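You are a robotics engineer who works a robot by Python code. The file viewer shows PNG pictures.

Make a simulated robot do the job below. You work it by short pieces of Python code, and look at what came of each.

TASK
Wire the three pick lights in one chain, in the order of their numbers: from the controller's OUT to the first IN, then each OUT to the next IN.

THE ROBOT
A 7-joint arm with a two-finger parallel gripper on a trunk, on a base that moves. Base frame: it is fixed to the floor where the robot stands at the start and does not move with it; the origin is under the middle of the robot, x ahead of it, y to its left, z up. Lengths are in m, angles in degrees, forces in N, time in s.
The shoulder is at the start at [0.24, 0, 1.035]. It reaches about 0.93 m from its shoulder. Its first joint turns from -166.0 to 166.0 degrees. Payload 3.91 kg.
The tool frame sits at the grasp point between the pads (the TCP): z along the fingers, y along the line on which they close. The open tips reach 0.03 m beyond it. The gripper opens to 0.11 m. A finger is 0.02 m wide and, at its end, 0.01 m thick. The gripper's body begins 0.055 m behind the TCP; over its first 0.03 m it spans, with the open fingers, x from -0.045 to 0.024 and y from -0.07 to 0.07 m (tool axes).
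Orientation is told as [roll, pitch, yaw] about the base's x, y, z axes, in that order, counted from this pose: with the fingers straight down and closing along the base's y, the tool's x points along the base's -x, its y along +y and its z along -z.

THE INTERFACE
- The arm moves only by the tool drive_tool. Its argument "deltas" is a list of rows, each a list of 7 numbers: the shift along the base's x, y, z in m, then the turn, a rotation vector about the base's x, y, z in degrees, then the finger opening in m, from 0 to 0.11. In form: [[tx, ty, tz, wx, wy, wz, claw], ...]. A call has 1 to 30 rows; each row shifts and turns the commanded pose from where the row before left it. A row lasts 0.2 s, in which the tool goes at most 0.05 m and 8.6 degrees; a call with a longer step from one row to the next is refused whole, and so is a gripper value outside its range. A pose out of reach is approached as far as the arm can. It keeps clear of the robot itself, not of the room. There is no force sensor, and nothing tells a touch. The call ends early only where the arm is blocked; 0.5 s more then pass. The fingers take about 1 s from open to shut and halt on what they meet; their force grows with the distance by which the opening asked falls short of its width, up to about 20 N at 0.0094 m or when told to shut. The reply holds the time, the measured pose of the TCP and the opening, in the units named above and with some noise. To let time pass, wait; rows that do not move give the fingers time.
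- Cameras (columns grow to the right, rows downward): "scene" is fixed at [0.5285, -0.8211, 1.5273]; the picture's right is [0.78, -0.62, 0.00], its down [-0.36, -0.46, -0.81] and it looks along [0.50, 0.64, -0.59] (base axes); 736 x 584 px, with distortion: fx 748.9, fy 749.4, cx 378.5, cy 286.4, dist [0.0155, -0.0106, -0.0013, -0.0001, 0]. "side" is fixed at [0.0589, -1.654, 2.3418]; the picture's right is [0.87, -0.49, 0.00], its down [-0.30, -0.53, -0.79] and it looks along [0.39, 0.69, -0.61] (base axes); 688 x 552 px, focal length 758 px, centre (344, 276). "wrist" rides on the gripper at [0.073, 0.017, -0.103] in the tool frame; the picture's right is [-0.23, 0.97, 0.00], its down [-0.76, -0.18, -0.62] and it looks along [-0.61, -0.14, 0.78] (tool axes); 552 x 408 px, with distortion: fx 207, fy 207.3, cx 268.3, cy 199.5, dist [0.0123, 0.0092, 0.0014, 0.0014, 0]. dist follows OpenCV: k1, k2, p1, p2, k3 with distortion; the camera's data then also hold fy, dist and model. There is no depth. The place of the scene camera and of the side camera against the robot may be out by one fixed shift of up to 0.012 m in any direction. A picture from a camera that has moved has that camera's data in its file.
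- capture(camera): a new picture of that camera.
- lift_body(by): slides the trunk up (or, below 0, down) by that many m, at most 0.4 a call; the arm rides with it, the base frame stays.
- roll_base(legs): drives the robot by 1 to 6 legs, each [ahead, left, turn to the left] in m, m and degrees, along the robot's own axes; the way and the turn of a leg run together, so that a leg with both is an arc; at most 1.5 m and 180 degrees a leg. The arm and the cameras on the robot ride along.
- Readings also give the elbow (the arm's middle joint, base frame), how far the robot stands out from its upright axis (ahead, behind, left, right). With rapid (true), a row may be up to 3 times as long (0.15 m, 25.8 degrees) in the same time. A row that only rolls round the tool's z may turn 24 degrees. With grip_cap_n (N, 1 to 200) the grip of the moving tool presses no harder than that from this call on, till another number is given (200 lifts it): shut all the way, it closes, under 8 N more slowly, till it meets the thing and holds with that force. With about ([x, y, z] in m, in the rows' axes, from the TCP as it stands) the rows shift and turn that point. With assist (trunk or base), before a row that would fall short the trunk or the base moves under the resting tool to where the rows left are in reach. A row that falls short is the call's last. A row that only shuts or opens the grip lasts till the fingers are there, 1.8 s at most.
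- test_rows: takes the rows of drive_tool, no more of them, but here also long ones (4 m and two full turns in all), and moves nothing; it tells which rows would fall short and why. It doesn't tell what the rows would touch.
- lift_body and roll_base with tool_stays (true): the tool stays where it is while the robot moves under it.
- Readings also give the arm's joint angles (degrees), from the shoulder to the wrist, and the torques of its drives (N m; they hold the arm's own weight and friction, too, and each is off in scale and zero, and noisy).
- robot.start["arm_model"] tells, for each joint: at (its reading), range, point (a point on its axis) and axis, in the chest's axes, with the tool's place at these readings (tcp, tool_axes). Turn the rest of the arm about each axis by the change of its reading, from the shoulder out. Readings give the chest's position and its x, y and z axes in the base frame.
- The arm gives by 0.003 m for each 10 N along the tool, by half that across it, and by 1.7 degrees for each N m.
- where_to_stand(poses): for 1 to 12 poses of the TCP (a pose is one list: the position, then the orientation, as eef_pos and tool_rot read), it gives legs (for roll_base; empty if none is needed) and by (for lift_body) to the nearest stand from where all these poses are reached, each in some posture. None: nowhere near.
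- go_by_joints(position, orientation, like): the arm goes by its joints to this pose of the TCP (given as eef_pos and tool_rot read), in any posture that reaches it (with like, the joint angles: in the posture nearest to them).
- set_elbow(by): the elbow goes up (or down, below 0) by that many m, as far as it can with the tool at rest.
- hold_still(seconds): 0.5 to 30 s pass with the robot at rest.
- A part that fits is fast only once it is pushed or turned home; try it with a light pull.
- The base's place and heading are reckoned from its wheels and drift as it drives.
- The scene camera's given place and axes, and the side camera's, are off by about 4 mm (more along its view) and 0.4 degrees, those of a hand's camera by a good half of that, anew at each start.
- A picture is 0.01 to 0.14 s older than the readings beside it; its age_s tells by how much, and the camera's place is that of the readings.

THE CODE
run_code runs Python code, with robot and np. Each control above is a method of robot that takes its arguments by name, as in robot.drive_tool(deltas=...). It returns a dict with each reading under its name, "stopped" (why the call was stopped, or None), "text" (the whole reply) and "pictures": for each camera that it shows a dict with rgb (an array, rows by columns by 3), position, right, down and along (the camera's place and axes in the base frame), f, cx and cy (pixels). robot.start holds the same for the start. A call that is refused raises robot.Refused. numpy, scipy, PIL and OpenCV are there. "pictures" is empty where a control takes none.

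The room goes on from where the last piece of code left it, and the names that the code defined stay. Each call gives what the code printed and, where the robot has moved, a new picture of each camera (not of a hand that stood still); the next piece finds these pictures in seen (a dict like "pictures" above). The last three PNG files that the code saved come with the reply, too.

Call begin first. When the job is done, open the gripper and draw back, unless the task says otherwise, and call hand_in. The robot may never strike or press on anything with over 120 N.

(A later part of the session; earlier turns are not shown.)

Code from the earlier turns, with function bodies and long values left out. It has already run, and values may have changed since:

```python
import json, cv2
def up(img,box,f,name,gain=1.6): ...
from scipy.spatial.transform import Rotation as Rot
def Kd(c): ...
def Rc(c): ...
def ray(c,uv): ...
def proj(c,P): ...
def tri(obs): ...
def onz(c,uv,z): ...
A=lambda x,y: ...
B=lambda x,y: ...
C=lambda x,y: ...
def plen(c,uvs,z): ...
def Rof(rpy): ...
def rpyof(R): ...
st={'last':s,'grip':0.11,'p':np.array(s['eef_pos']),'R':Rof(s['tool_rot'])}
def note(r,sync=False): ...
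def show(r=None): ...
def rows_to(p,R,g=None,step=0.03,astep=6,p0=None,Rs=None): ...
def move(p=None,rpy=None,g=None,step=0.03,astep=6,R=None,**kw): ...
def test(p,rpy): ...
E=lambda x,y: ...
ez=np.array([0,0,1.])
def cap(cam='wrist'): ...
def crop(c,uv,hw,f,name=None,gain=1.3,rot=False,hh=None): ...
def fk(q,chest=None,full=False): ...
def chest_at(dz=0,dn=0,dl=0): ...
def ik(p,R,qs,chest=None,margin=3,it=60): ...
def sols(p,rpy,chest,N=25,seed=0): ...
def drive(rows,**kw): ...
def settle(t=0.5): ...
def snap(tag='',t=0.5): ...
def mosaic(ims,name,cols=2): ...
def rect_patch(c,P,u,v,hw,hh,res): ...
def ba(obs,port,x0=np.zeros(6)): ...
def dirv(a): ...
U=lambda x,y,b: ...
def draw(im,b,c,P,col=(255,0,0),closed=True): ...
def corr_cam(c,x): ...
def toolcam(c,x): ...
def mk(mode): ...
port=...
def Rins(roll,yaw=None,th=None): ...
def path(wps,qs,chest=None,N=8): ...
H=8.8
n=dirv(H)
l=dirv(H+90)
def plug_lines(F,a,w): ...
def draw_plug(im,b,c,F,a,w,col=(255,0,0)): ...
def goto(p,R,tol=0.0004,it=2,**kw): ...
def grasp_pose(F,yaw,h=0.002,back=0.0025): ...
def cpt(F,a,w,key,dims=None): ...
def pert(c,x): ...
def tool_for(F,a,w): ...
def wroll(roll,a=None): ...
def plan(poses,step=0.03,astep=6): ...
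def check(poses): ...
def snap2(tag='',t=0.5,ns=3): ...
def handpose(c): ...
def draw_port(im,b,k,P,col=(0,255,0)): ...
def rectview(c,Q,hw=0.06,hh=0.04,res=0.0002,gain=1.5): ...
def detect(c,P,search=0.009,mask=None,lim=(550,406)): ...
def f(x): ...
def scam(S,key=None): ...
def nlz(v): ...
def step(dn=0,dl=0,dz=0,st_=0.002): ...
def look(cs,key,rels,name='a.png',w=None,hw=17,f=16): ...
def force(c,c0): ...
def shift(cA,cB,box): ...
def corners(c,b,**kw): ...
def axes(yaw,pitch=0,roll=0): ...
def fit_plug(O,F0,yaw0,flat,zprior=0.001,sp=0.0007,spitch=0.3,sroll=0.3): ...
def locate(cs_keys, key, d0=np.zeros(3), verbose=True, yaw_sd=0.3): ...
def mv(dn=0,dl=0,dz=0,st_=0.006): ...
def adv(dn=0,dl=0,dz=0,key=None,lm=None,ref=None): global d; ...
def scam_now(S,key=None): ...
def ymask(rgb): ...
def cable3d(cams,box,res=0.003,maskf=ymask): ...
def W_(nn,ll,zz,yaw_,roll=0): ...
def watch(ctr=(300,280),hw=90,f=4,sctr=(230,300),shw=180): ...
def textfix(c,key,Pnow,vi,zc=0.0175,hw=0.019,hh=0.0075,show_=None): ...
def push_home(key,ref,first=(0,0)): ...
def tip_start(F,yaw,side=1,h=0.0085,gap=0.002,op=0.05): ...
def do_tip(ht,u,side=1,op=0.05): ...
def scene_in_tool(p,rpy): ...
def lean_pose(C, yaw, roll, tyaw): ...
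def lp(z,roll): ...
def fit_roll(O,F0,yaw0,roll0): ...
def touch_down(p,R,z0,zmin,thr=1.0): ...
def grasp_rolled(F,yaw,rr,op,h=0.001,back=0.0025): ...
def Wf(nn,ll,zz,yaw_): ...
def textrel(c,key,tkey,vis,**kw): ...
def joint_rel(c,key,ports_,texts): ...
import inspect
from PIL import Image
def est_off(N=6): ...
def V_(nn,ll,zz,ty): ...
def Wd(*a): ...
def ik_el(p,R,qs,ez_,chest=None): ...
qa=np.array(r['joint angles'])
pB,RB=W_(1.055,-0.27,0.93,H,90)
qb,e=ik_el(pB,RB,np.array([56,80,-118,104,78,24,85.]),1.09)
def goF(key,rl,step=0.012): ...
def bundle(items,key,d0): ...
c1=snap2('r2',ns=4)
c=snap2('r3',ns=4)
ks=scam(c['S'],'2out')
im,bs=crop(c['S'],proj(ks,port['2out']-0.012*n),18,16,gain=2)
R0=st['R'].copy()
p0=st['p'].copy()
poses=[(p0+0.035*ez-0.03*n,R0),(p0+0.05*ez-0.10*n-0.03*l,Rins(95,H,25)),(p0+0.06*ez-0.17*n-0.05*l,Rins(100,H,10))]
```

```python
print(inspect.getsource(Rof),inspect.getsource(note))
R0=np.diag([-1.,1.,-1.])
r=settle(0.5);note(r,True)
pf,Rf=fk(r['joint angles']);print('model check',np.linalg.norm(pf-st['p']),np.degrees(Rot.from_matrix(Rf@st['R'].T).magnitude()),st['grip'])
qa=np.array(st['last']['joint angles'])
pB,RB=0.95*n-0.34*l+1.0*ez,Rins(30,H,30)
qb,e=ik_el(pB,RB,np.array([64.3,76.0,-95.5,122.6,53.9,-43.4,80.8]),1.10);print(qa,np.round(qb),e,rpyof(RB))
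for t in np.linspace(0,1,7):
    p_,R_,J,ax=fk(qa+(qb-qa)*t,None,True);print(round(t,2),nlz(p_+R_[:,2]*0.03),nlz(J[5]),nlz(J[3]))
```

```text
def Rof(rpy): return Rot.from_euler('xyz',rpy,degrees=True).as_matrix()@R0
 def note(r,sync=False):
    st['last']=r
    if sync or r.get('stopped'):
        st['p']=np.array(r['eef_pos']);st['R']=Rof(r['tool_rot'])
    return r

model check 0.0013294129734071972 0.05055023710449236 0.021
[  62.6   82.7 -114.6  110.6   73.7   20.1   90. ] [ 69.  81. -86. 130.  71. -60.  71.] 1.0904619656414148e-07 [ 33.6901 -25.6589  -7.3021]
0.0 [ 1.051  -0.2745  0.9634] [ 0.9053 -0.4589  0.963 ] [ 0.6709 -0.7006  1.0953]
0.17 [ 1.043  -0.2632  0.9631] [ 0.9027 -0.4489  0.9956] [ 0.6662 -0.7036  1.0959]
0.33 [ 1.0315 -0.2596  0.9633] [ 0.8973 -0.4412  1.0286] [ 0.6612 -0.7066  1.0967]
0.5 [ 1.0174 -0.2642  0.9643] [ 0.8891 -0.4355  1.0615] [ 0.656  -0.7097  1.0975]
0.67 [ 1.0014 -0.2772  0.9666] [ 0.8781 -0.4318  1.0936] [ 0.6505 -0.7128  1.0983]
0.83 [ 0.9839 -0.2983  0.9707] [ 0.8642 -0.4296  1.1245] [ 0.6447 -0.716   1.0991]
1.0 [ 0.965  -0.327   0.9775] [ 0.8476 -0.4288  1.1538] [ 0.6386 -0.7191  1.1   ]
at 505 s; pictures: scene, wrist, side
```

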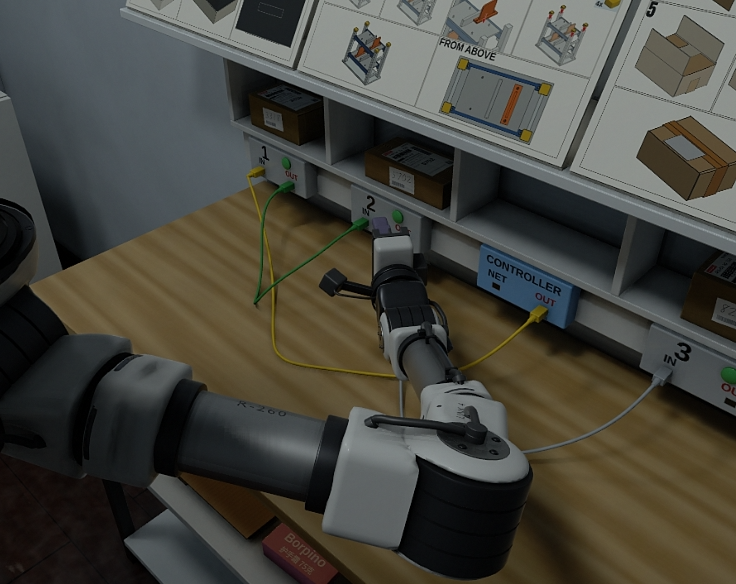

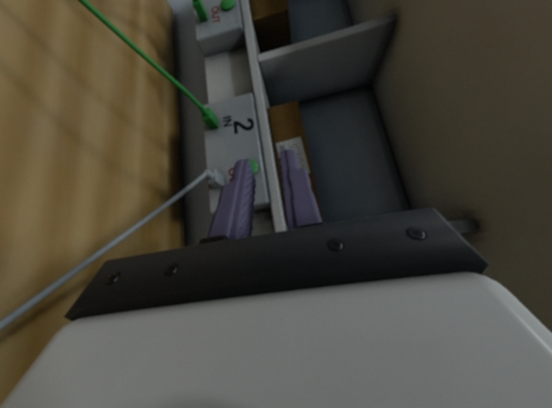

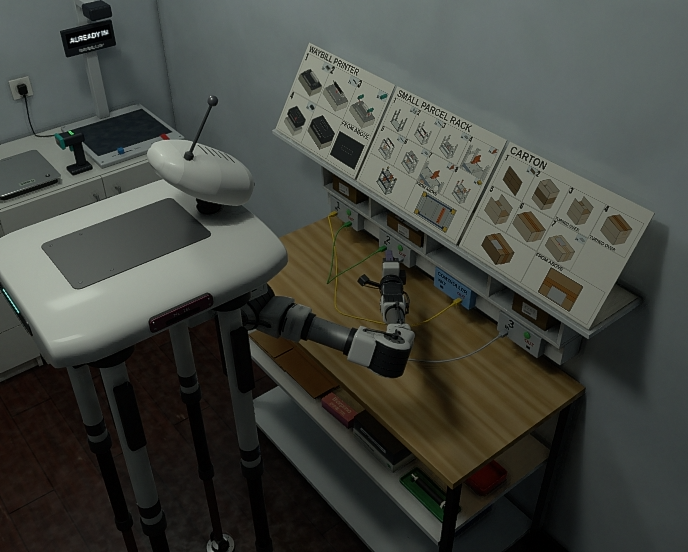

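```python
r=robot.go_by_joints(position=[float(v) for v in pB],orientation=[float(v) for v in rpyof(RB)],like=[float(v) for v in qb]);note(r,True);print(r['stopped'],r['joint angles'])
poses=[(0.86*n-0.24*l+1.02*ez,Rof([0,-12,H]))]
print(check(poses))
pr=path([(st['p'],st['R'])]+poses,st['last']['joint angles'])
for q_,e_,el in pr: print(q_,e_,nlz(el))
assert pr[-1][2][2]>1.0 and pr[-1][1]<0.002
drive(plan(poses,0.02,5));move(g=0.09)
settle(3)
c=snap2('end',ns=6)
ims=[]
for key in ['cout','1in','1out','2in','2out','3in']:
    ks=scam(c['S'],key);im,bs=crop(c['S'],proj(ks,port[key]-0.008*n+0.005*ez),22,13,gain=2);draw_plug(im,bs,ks,port[key],n,l);cv2.putText(im,key,(10,30),0,1,(255,255,255),2);ims.append(im)
mosaic(ims,'a.png',3)
Image.fromarray(crop(c['S'],(470,310),260,3,gain=1.7,hh=200)[0]).save('b.png')
```

```text
None [68.9, 78.2, -84.5, 130.6, 70.5, -62.6, 69.9]
every row is in reach
[ 39.  98. -83. 129.  89. -91.  89.] 0.0 [ 0.7785 -0.5994  1.2084]
at 514 s; pictures: scene, wrist, side, a.png, b.png
```

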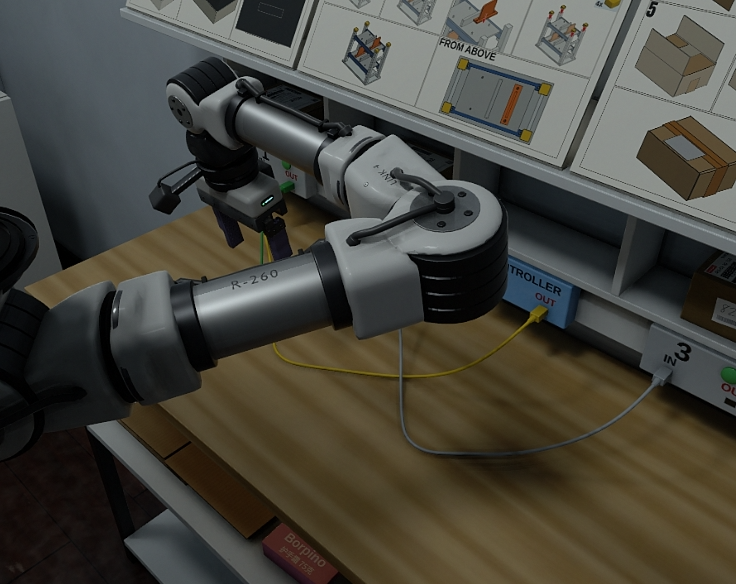

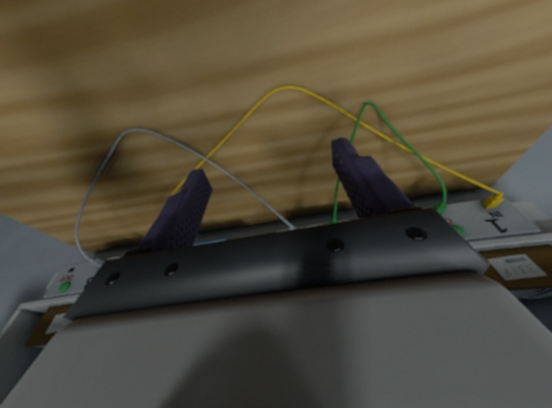

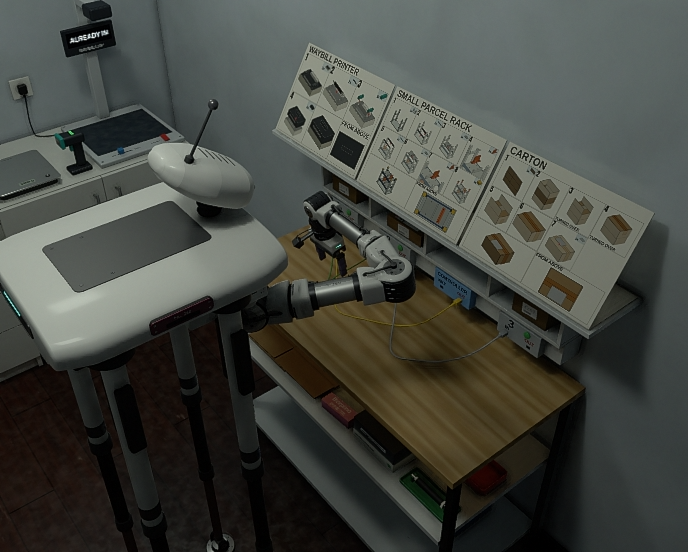

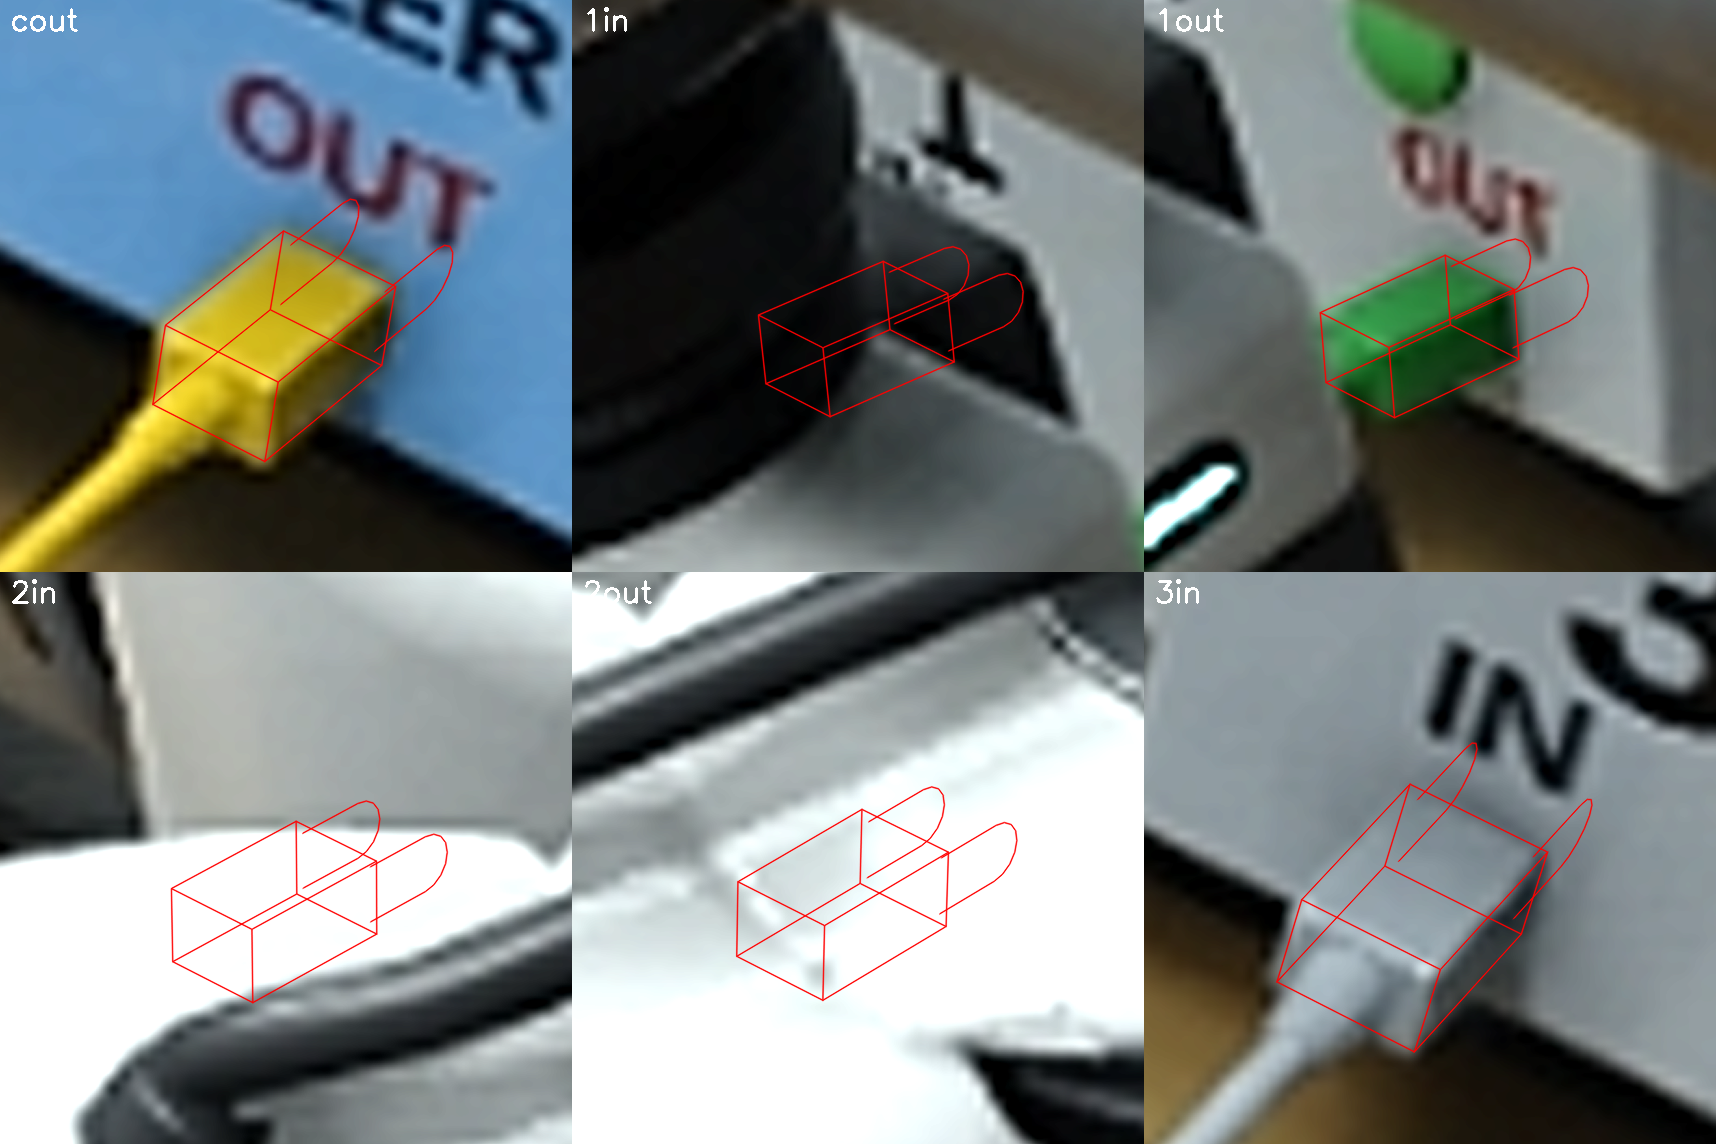

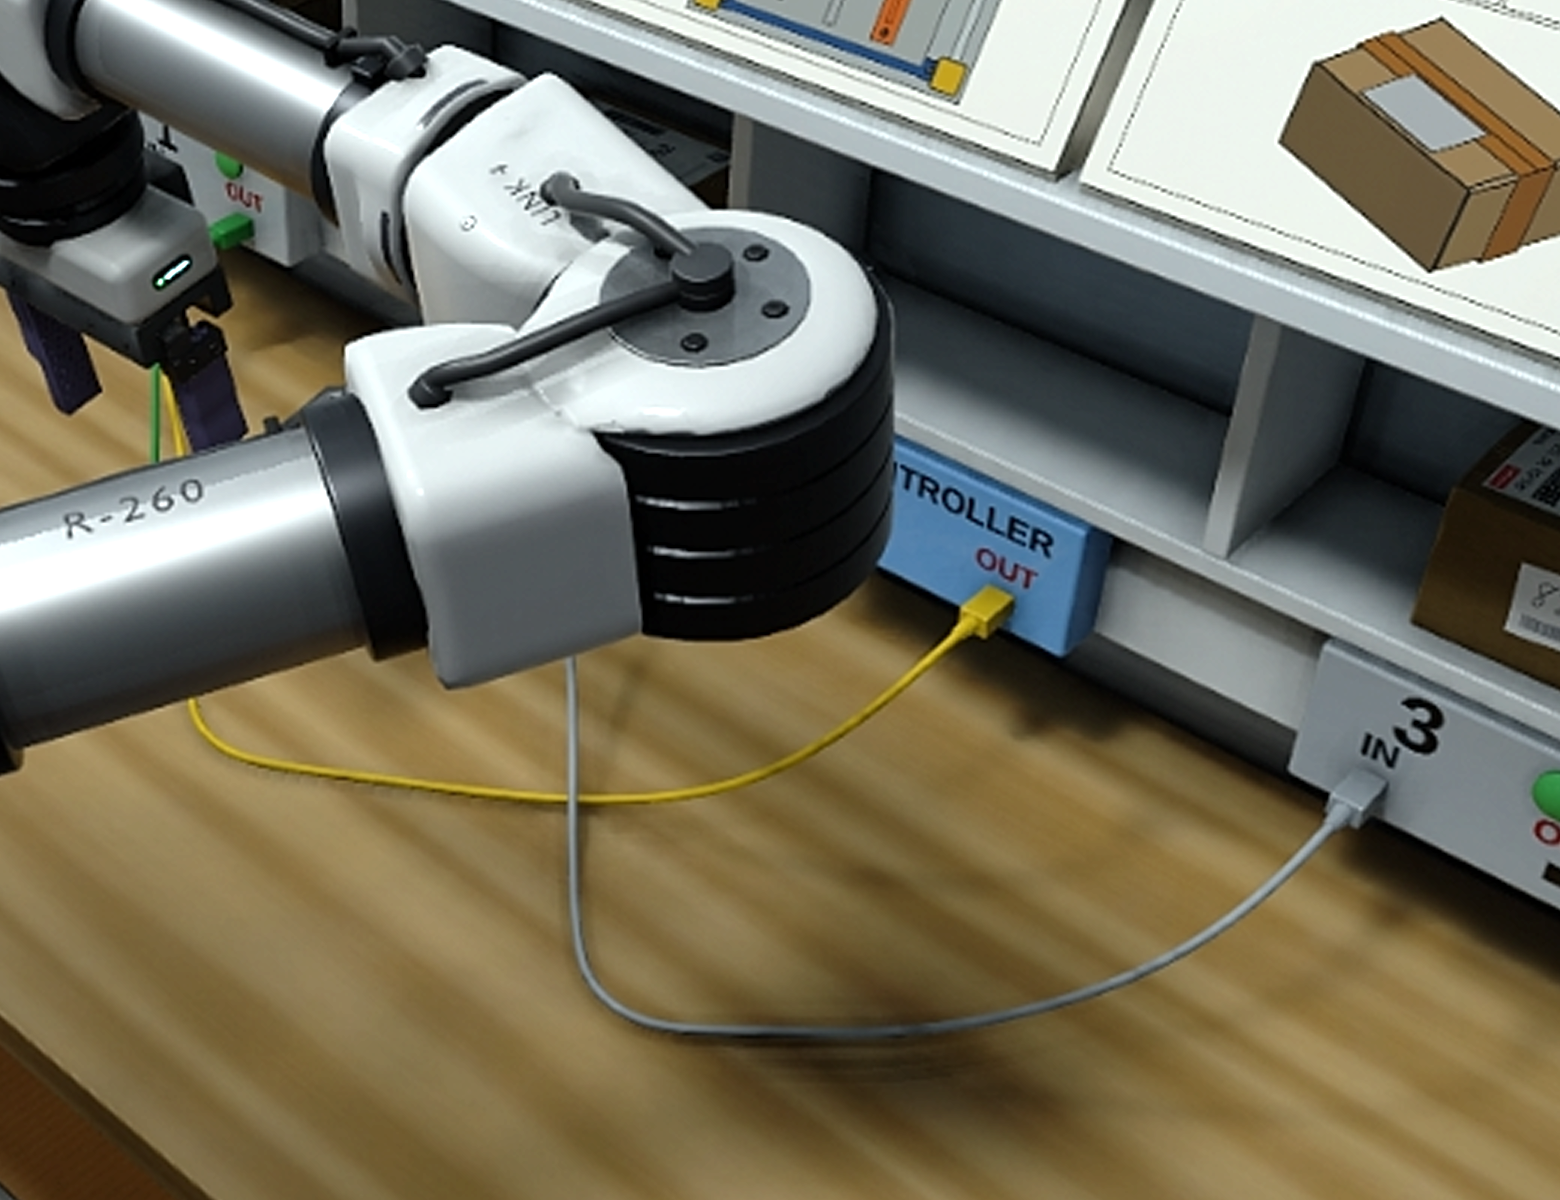

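```python
poses=[(0.84*n-0.45*l+0.99*ez,Rof([0,-3,H])),(0.79*n-0.66*l+0.95*ez,Rof([0,0,H-15]))]
print(check(poses))
pr=path([(st['p'],st['R'])]+poses,st['last']['joint angles'])
for q_,e_,el in pr: print(q_,e_,nlz(el))
assert min(x[2][2] for x in pr)>1.0 and pr[-1][1]<0.002
drive(plan(poses,0.025,5))
settle(2)
c=snap2('end2',ns=6)
ims=[]
for key in ['cout','1in','1out','2in','2out','3in']:
    ks=scam(c['S'],key);im,bs=crop(c['S'],proj(ks,port[key]-0.008*n+0.005*ez),22,13,gain=1.8);draw_plug(im,bs,ks,port[key],n,l);cv2.putText(im,key,(10,30),0,1,(255,255,255),2);ims.append(im)
mosaic(ims,'a.png',3)
Image.fromarray(crop(c['S'],(470,290),260,3,gain=1.7,hh=200)[0]).save('b.png')
S0=robot.start['pictures']['side'];Dd=cap('side')
mosaic([crop(S0,(440,330),200,2,gain=1.7)[0],crop(Dd,(440,330),200,2,gain=1.7)[0]],'c.png',2)
```

```text
every row is in reach
[ 74.  92. -82. 133.  94. -93.  58.] 0.0 [ 0.6111 -0.7366  1.1622]
[101.  88. -88. 124.  89. -93.  36.] 0.0 [ 0.4422 -0.7572  1.1355]
at 520 s; pictures: scene, wrist, side, a.png, b.png, c.png
```

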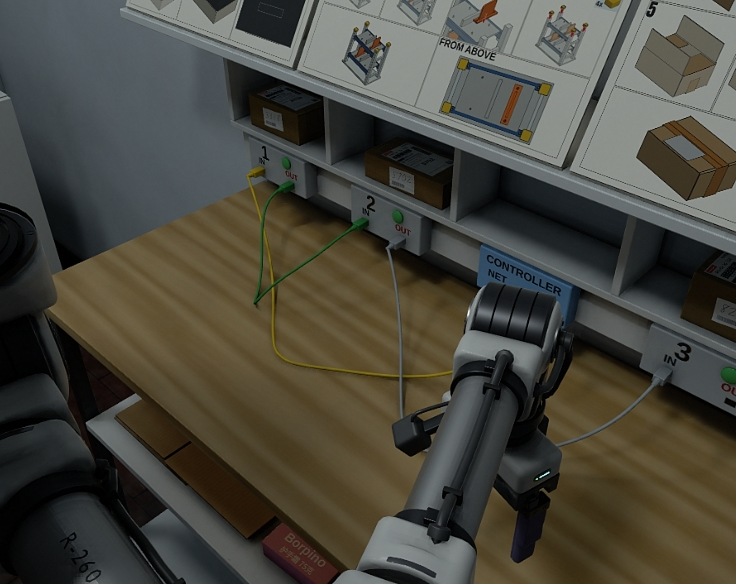

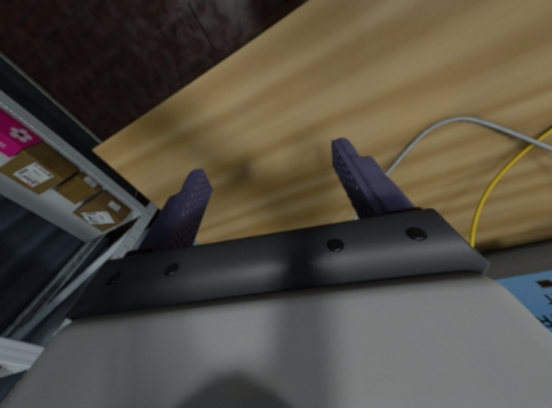

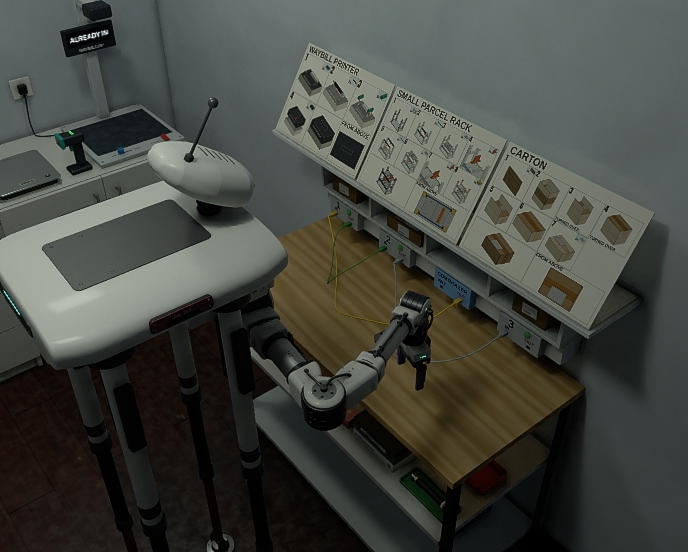

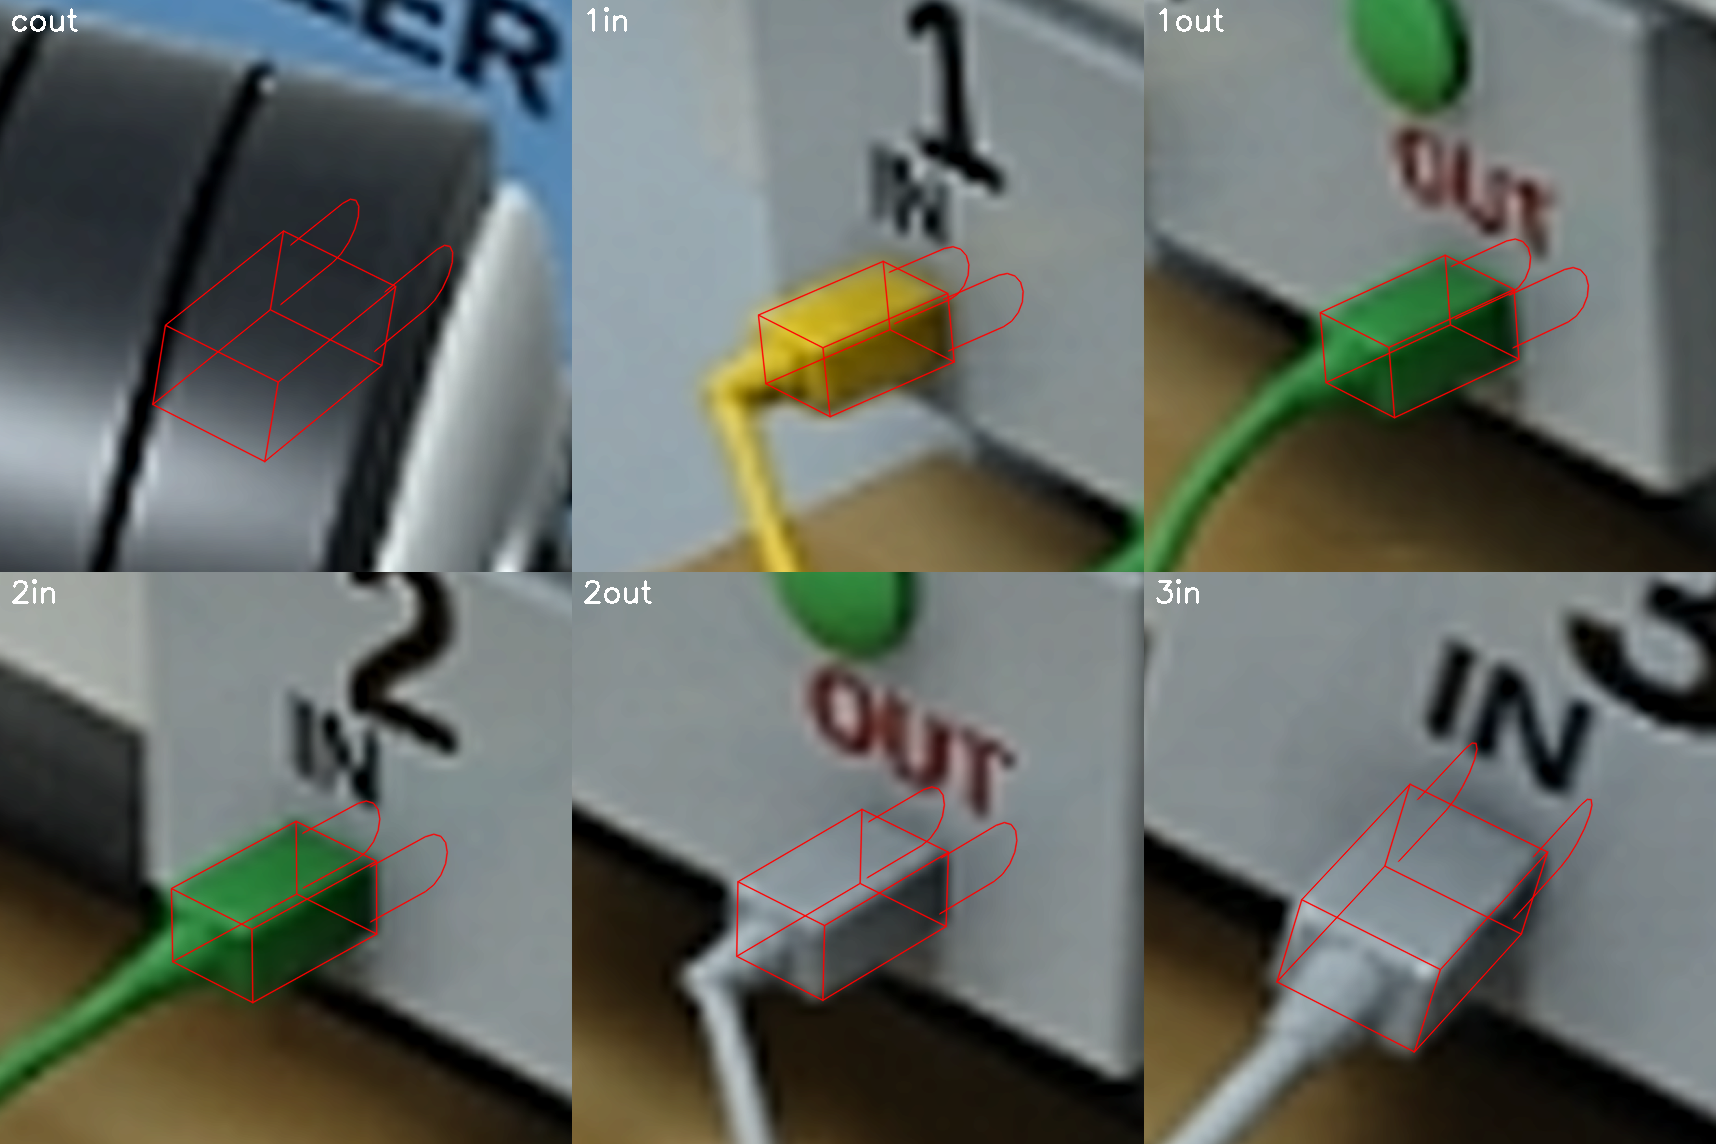

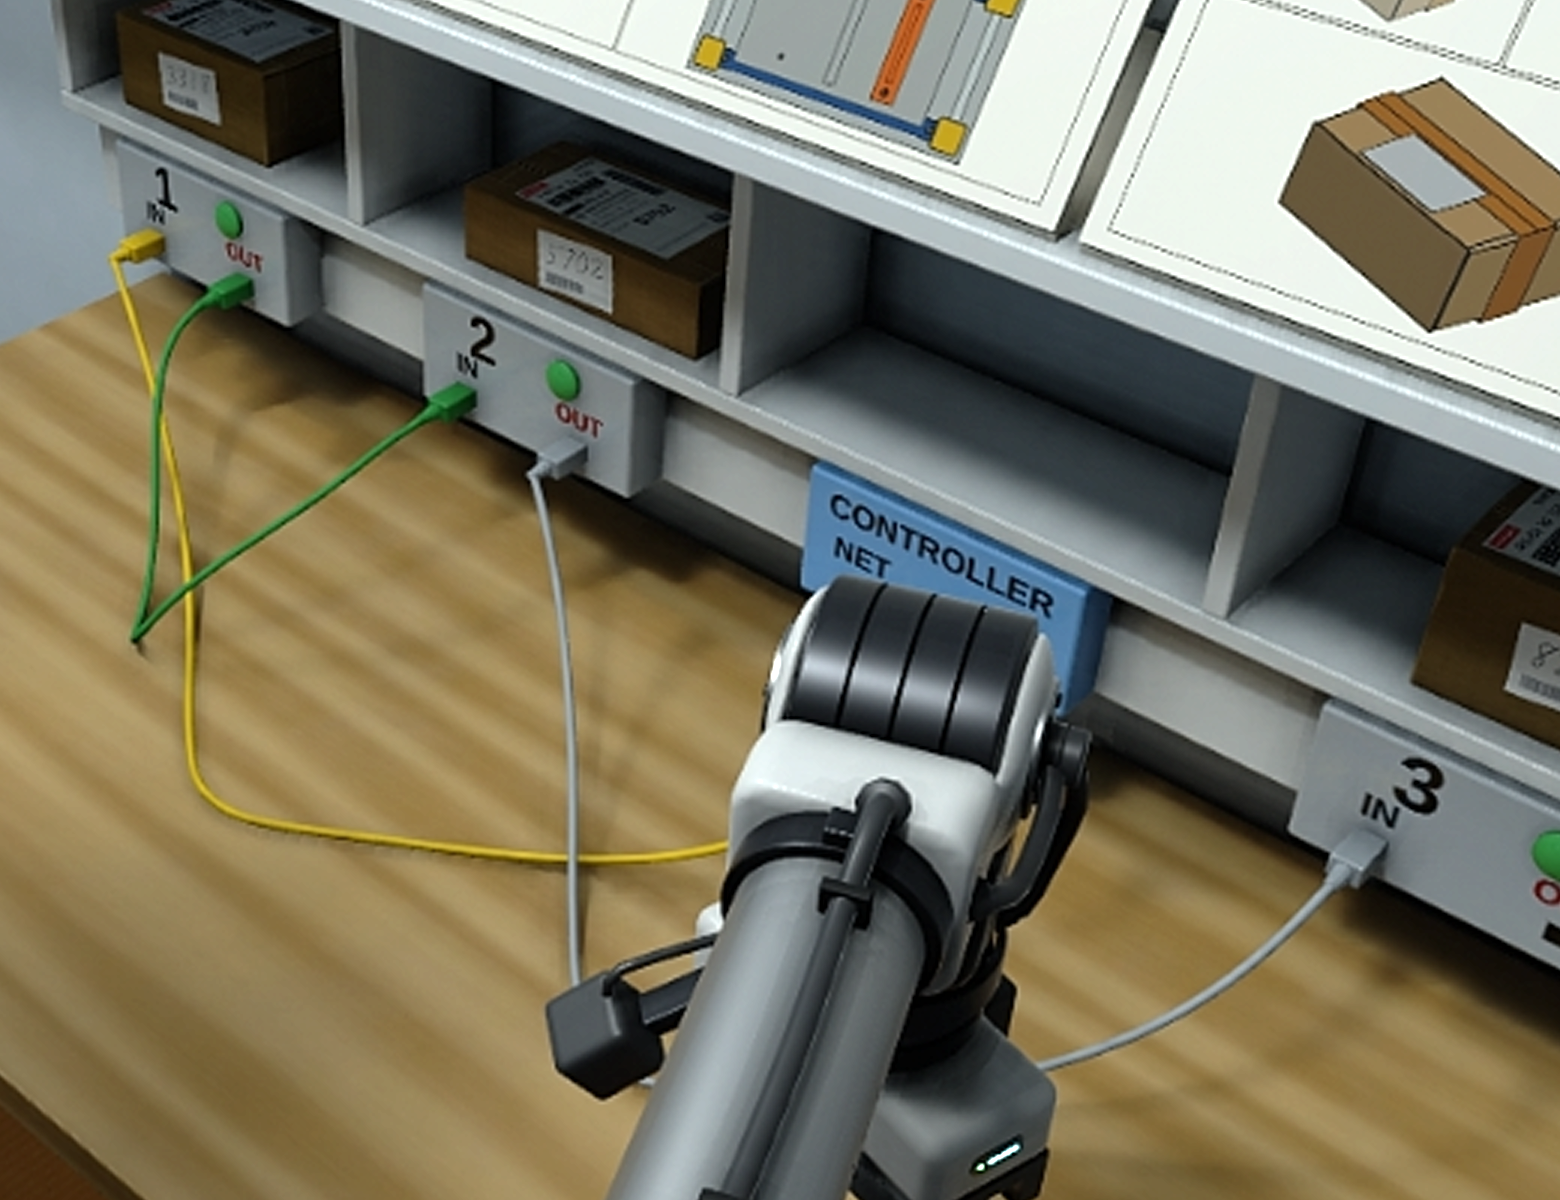

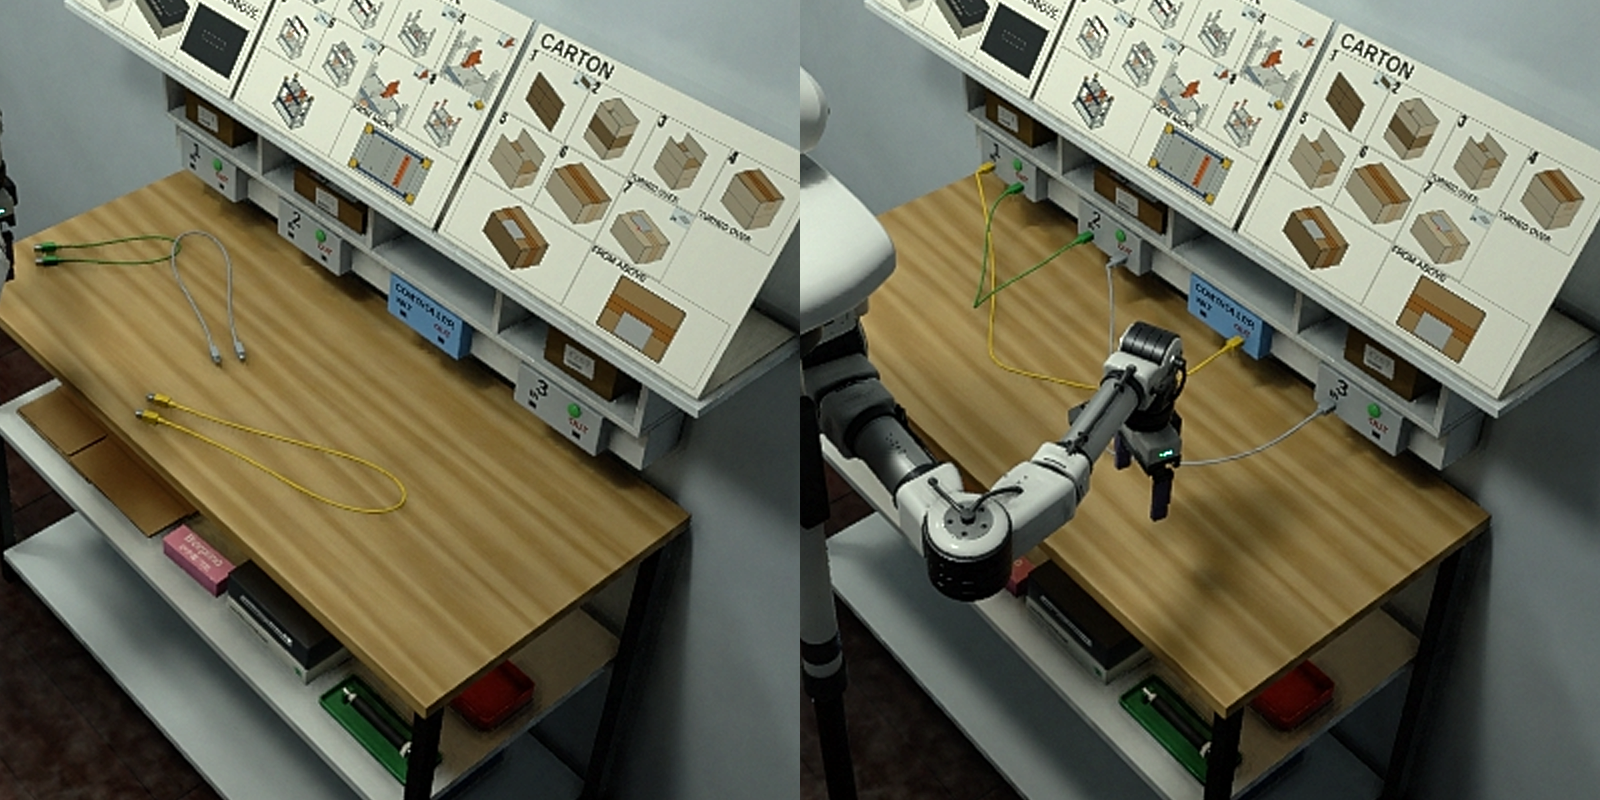

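Request:
hand_in()

```text
Handed in.
```

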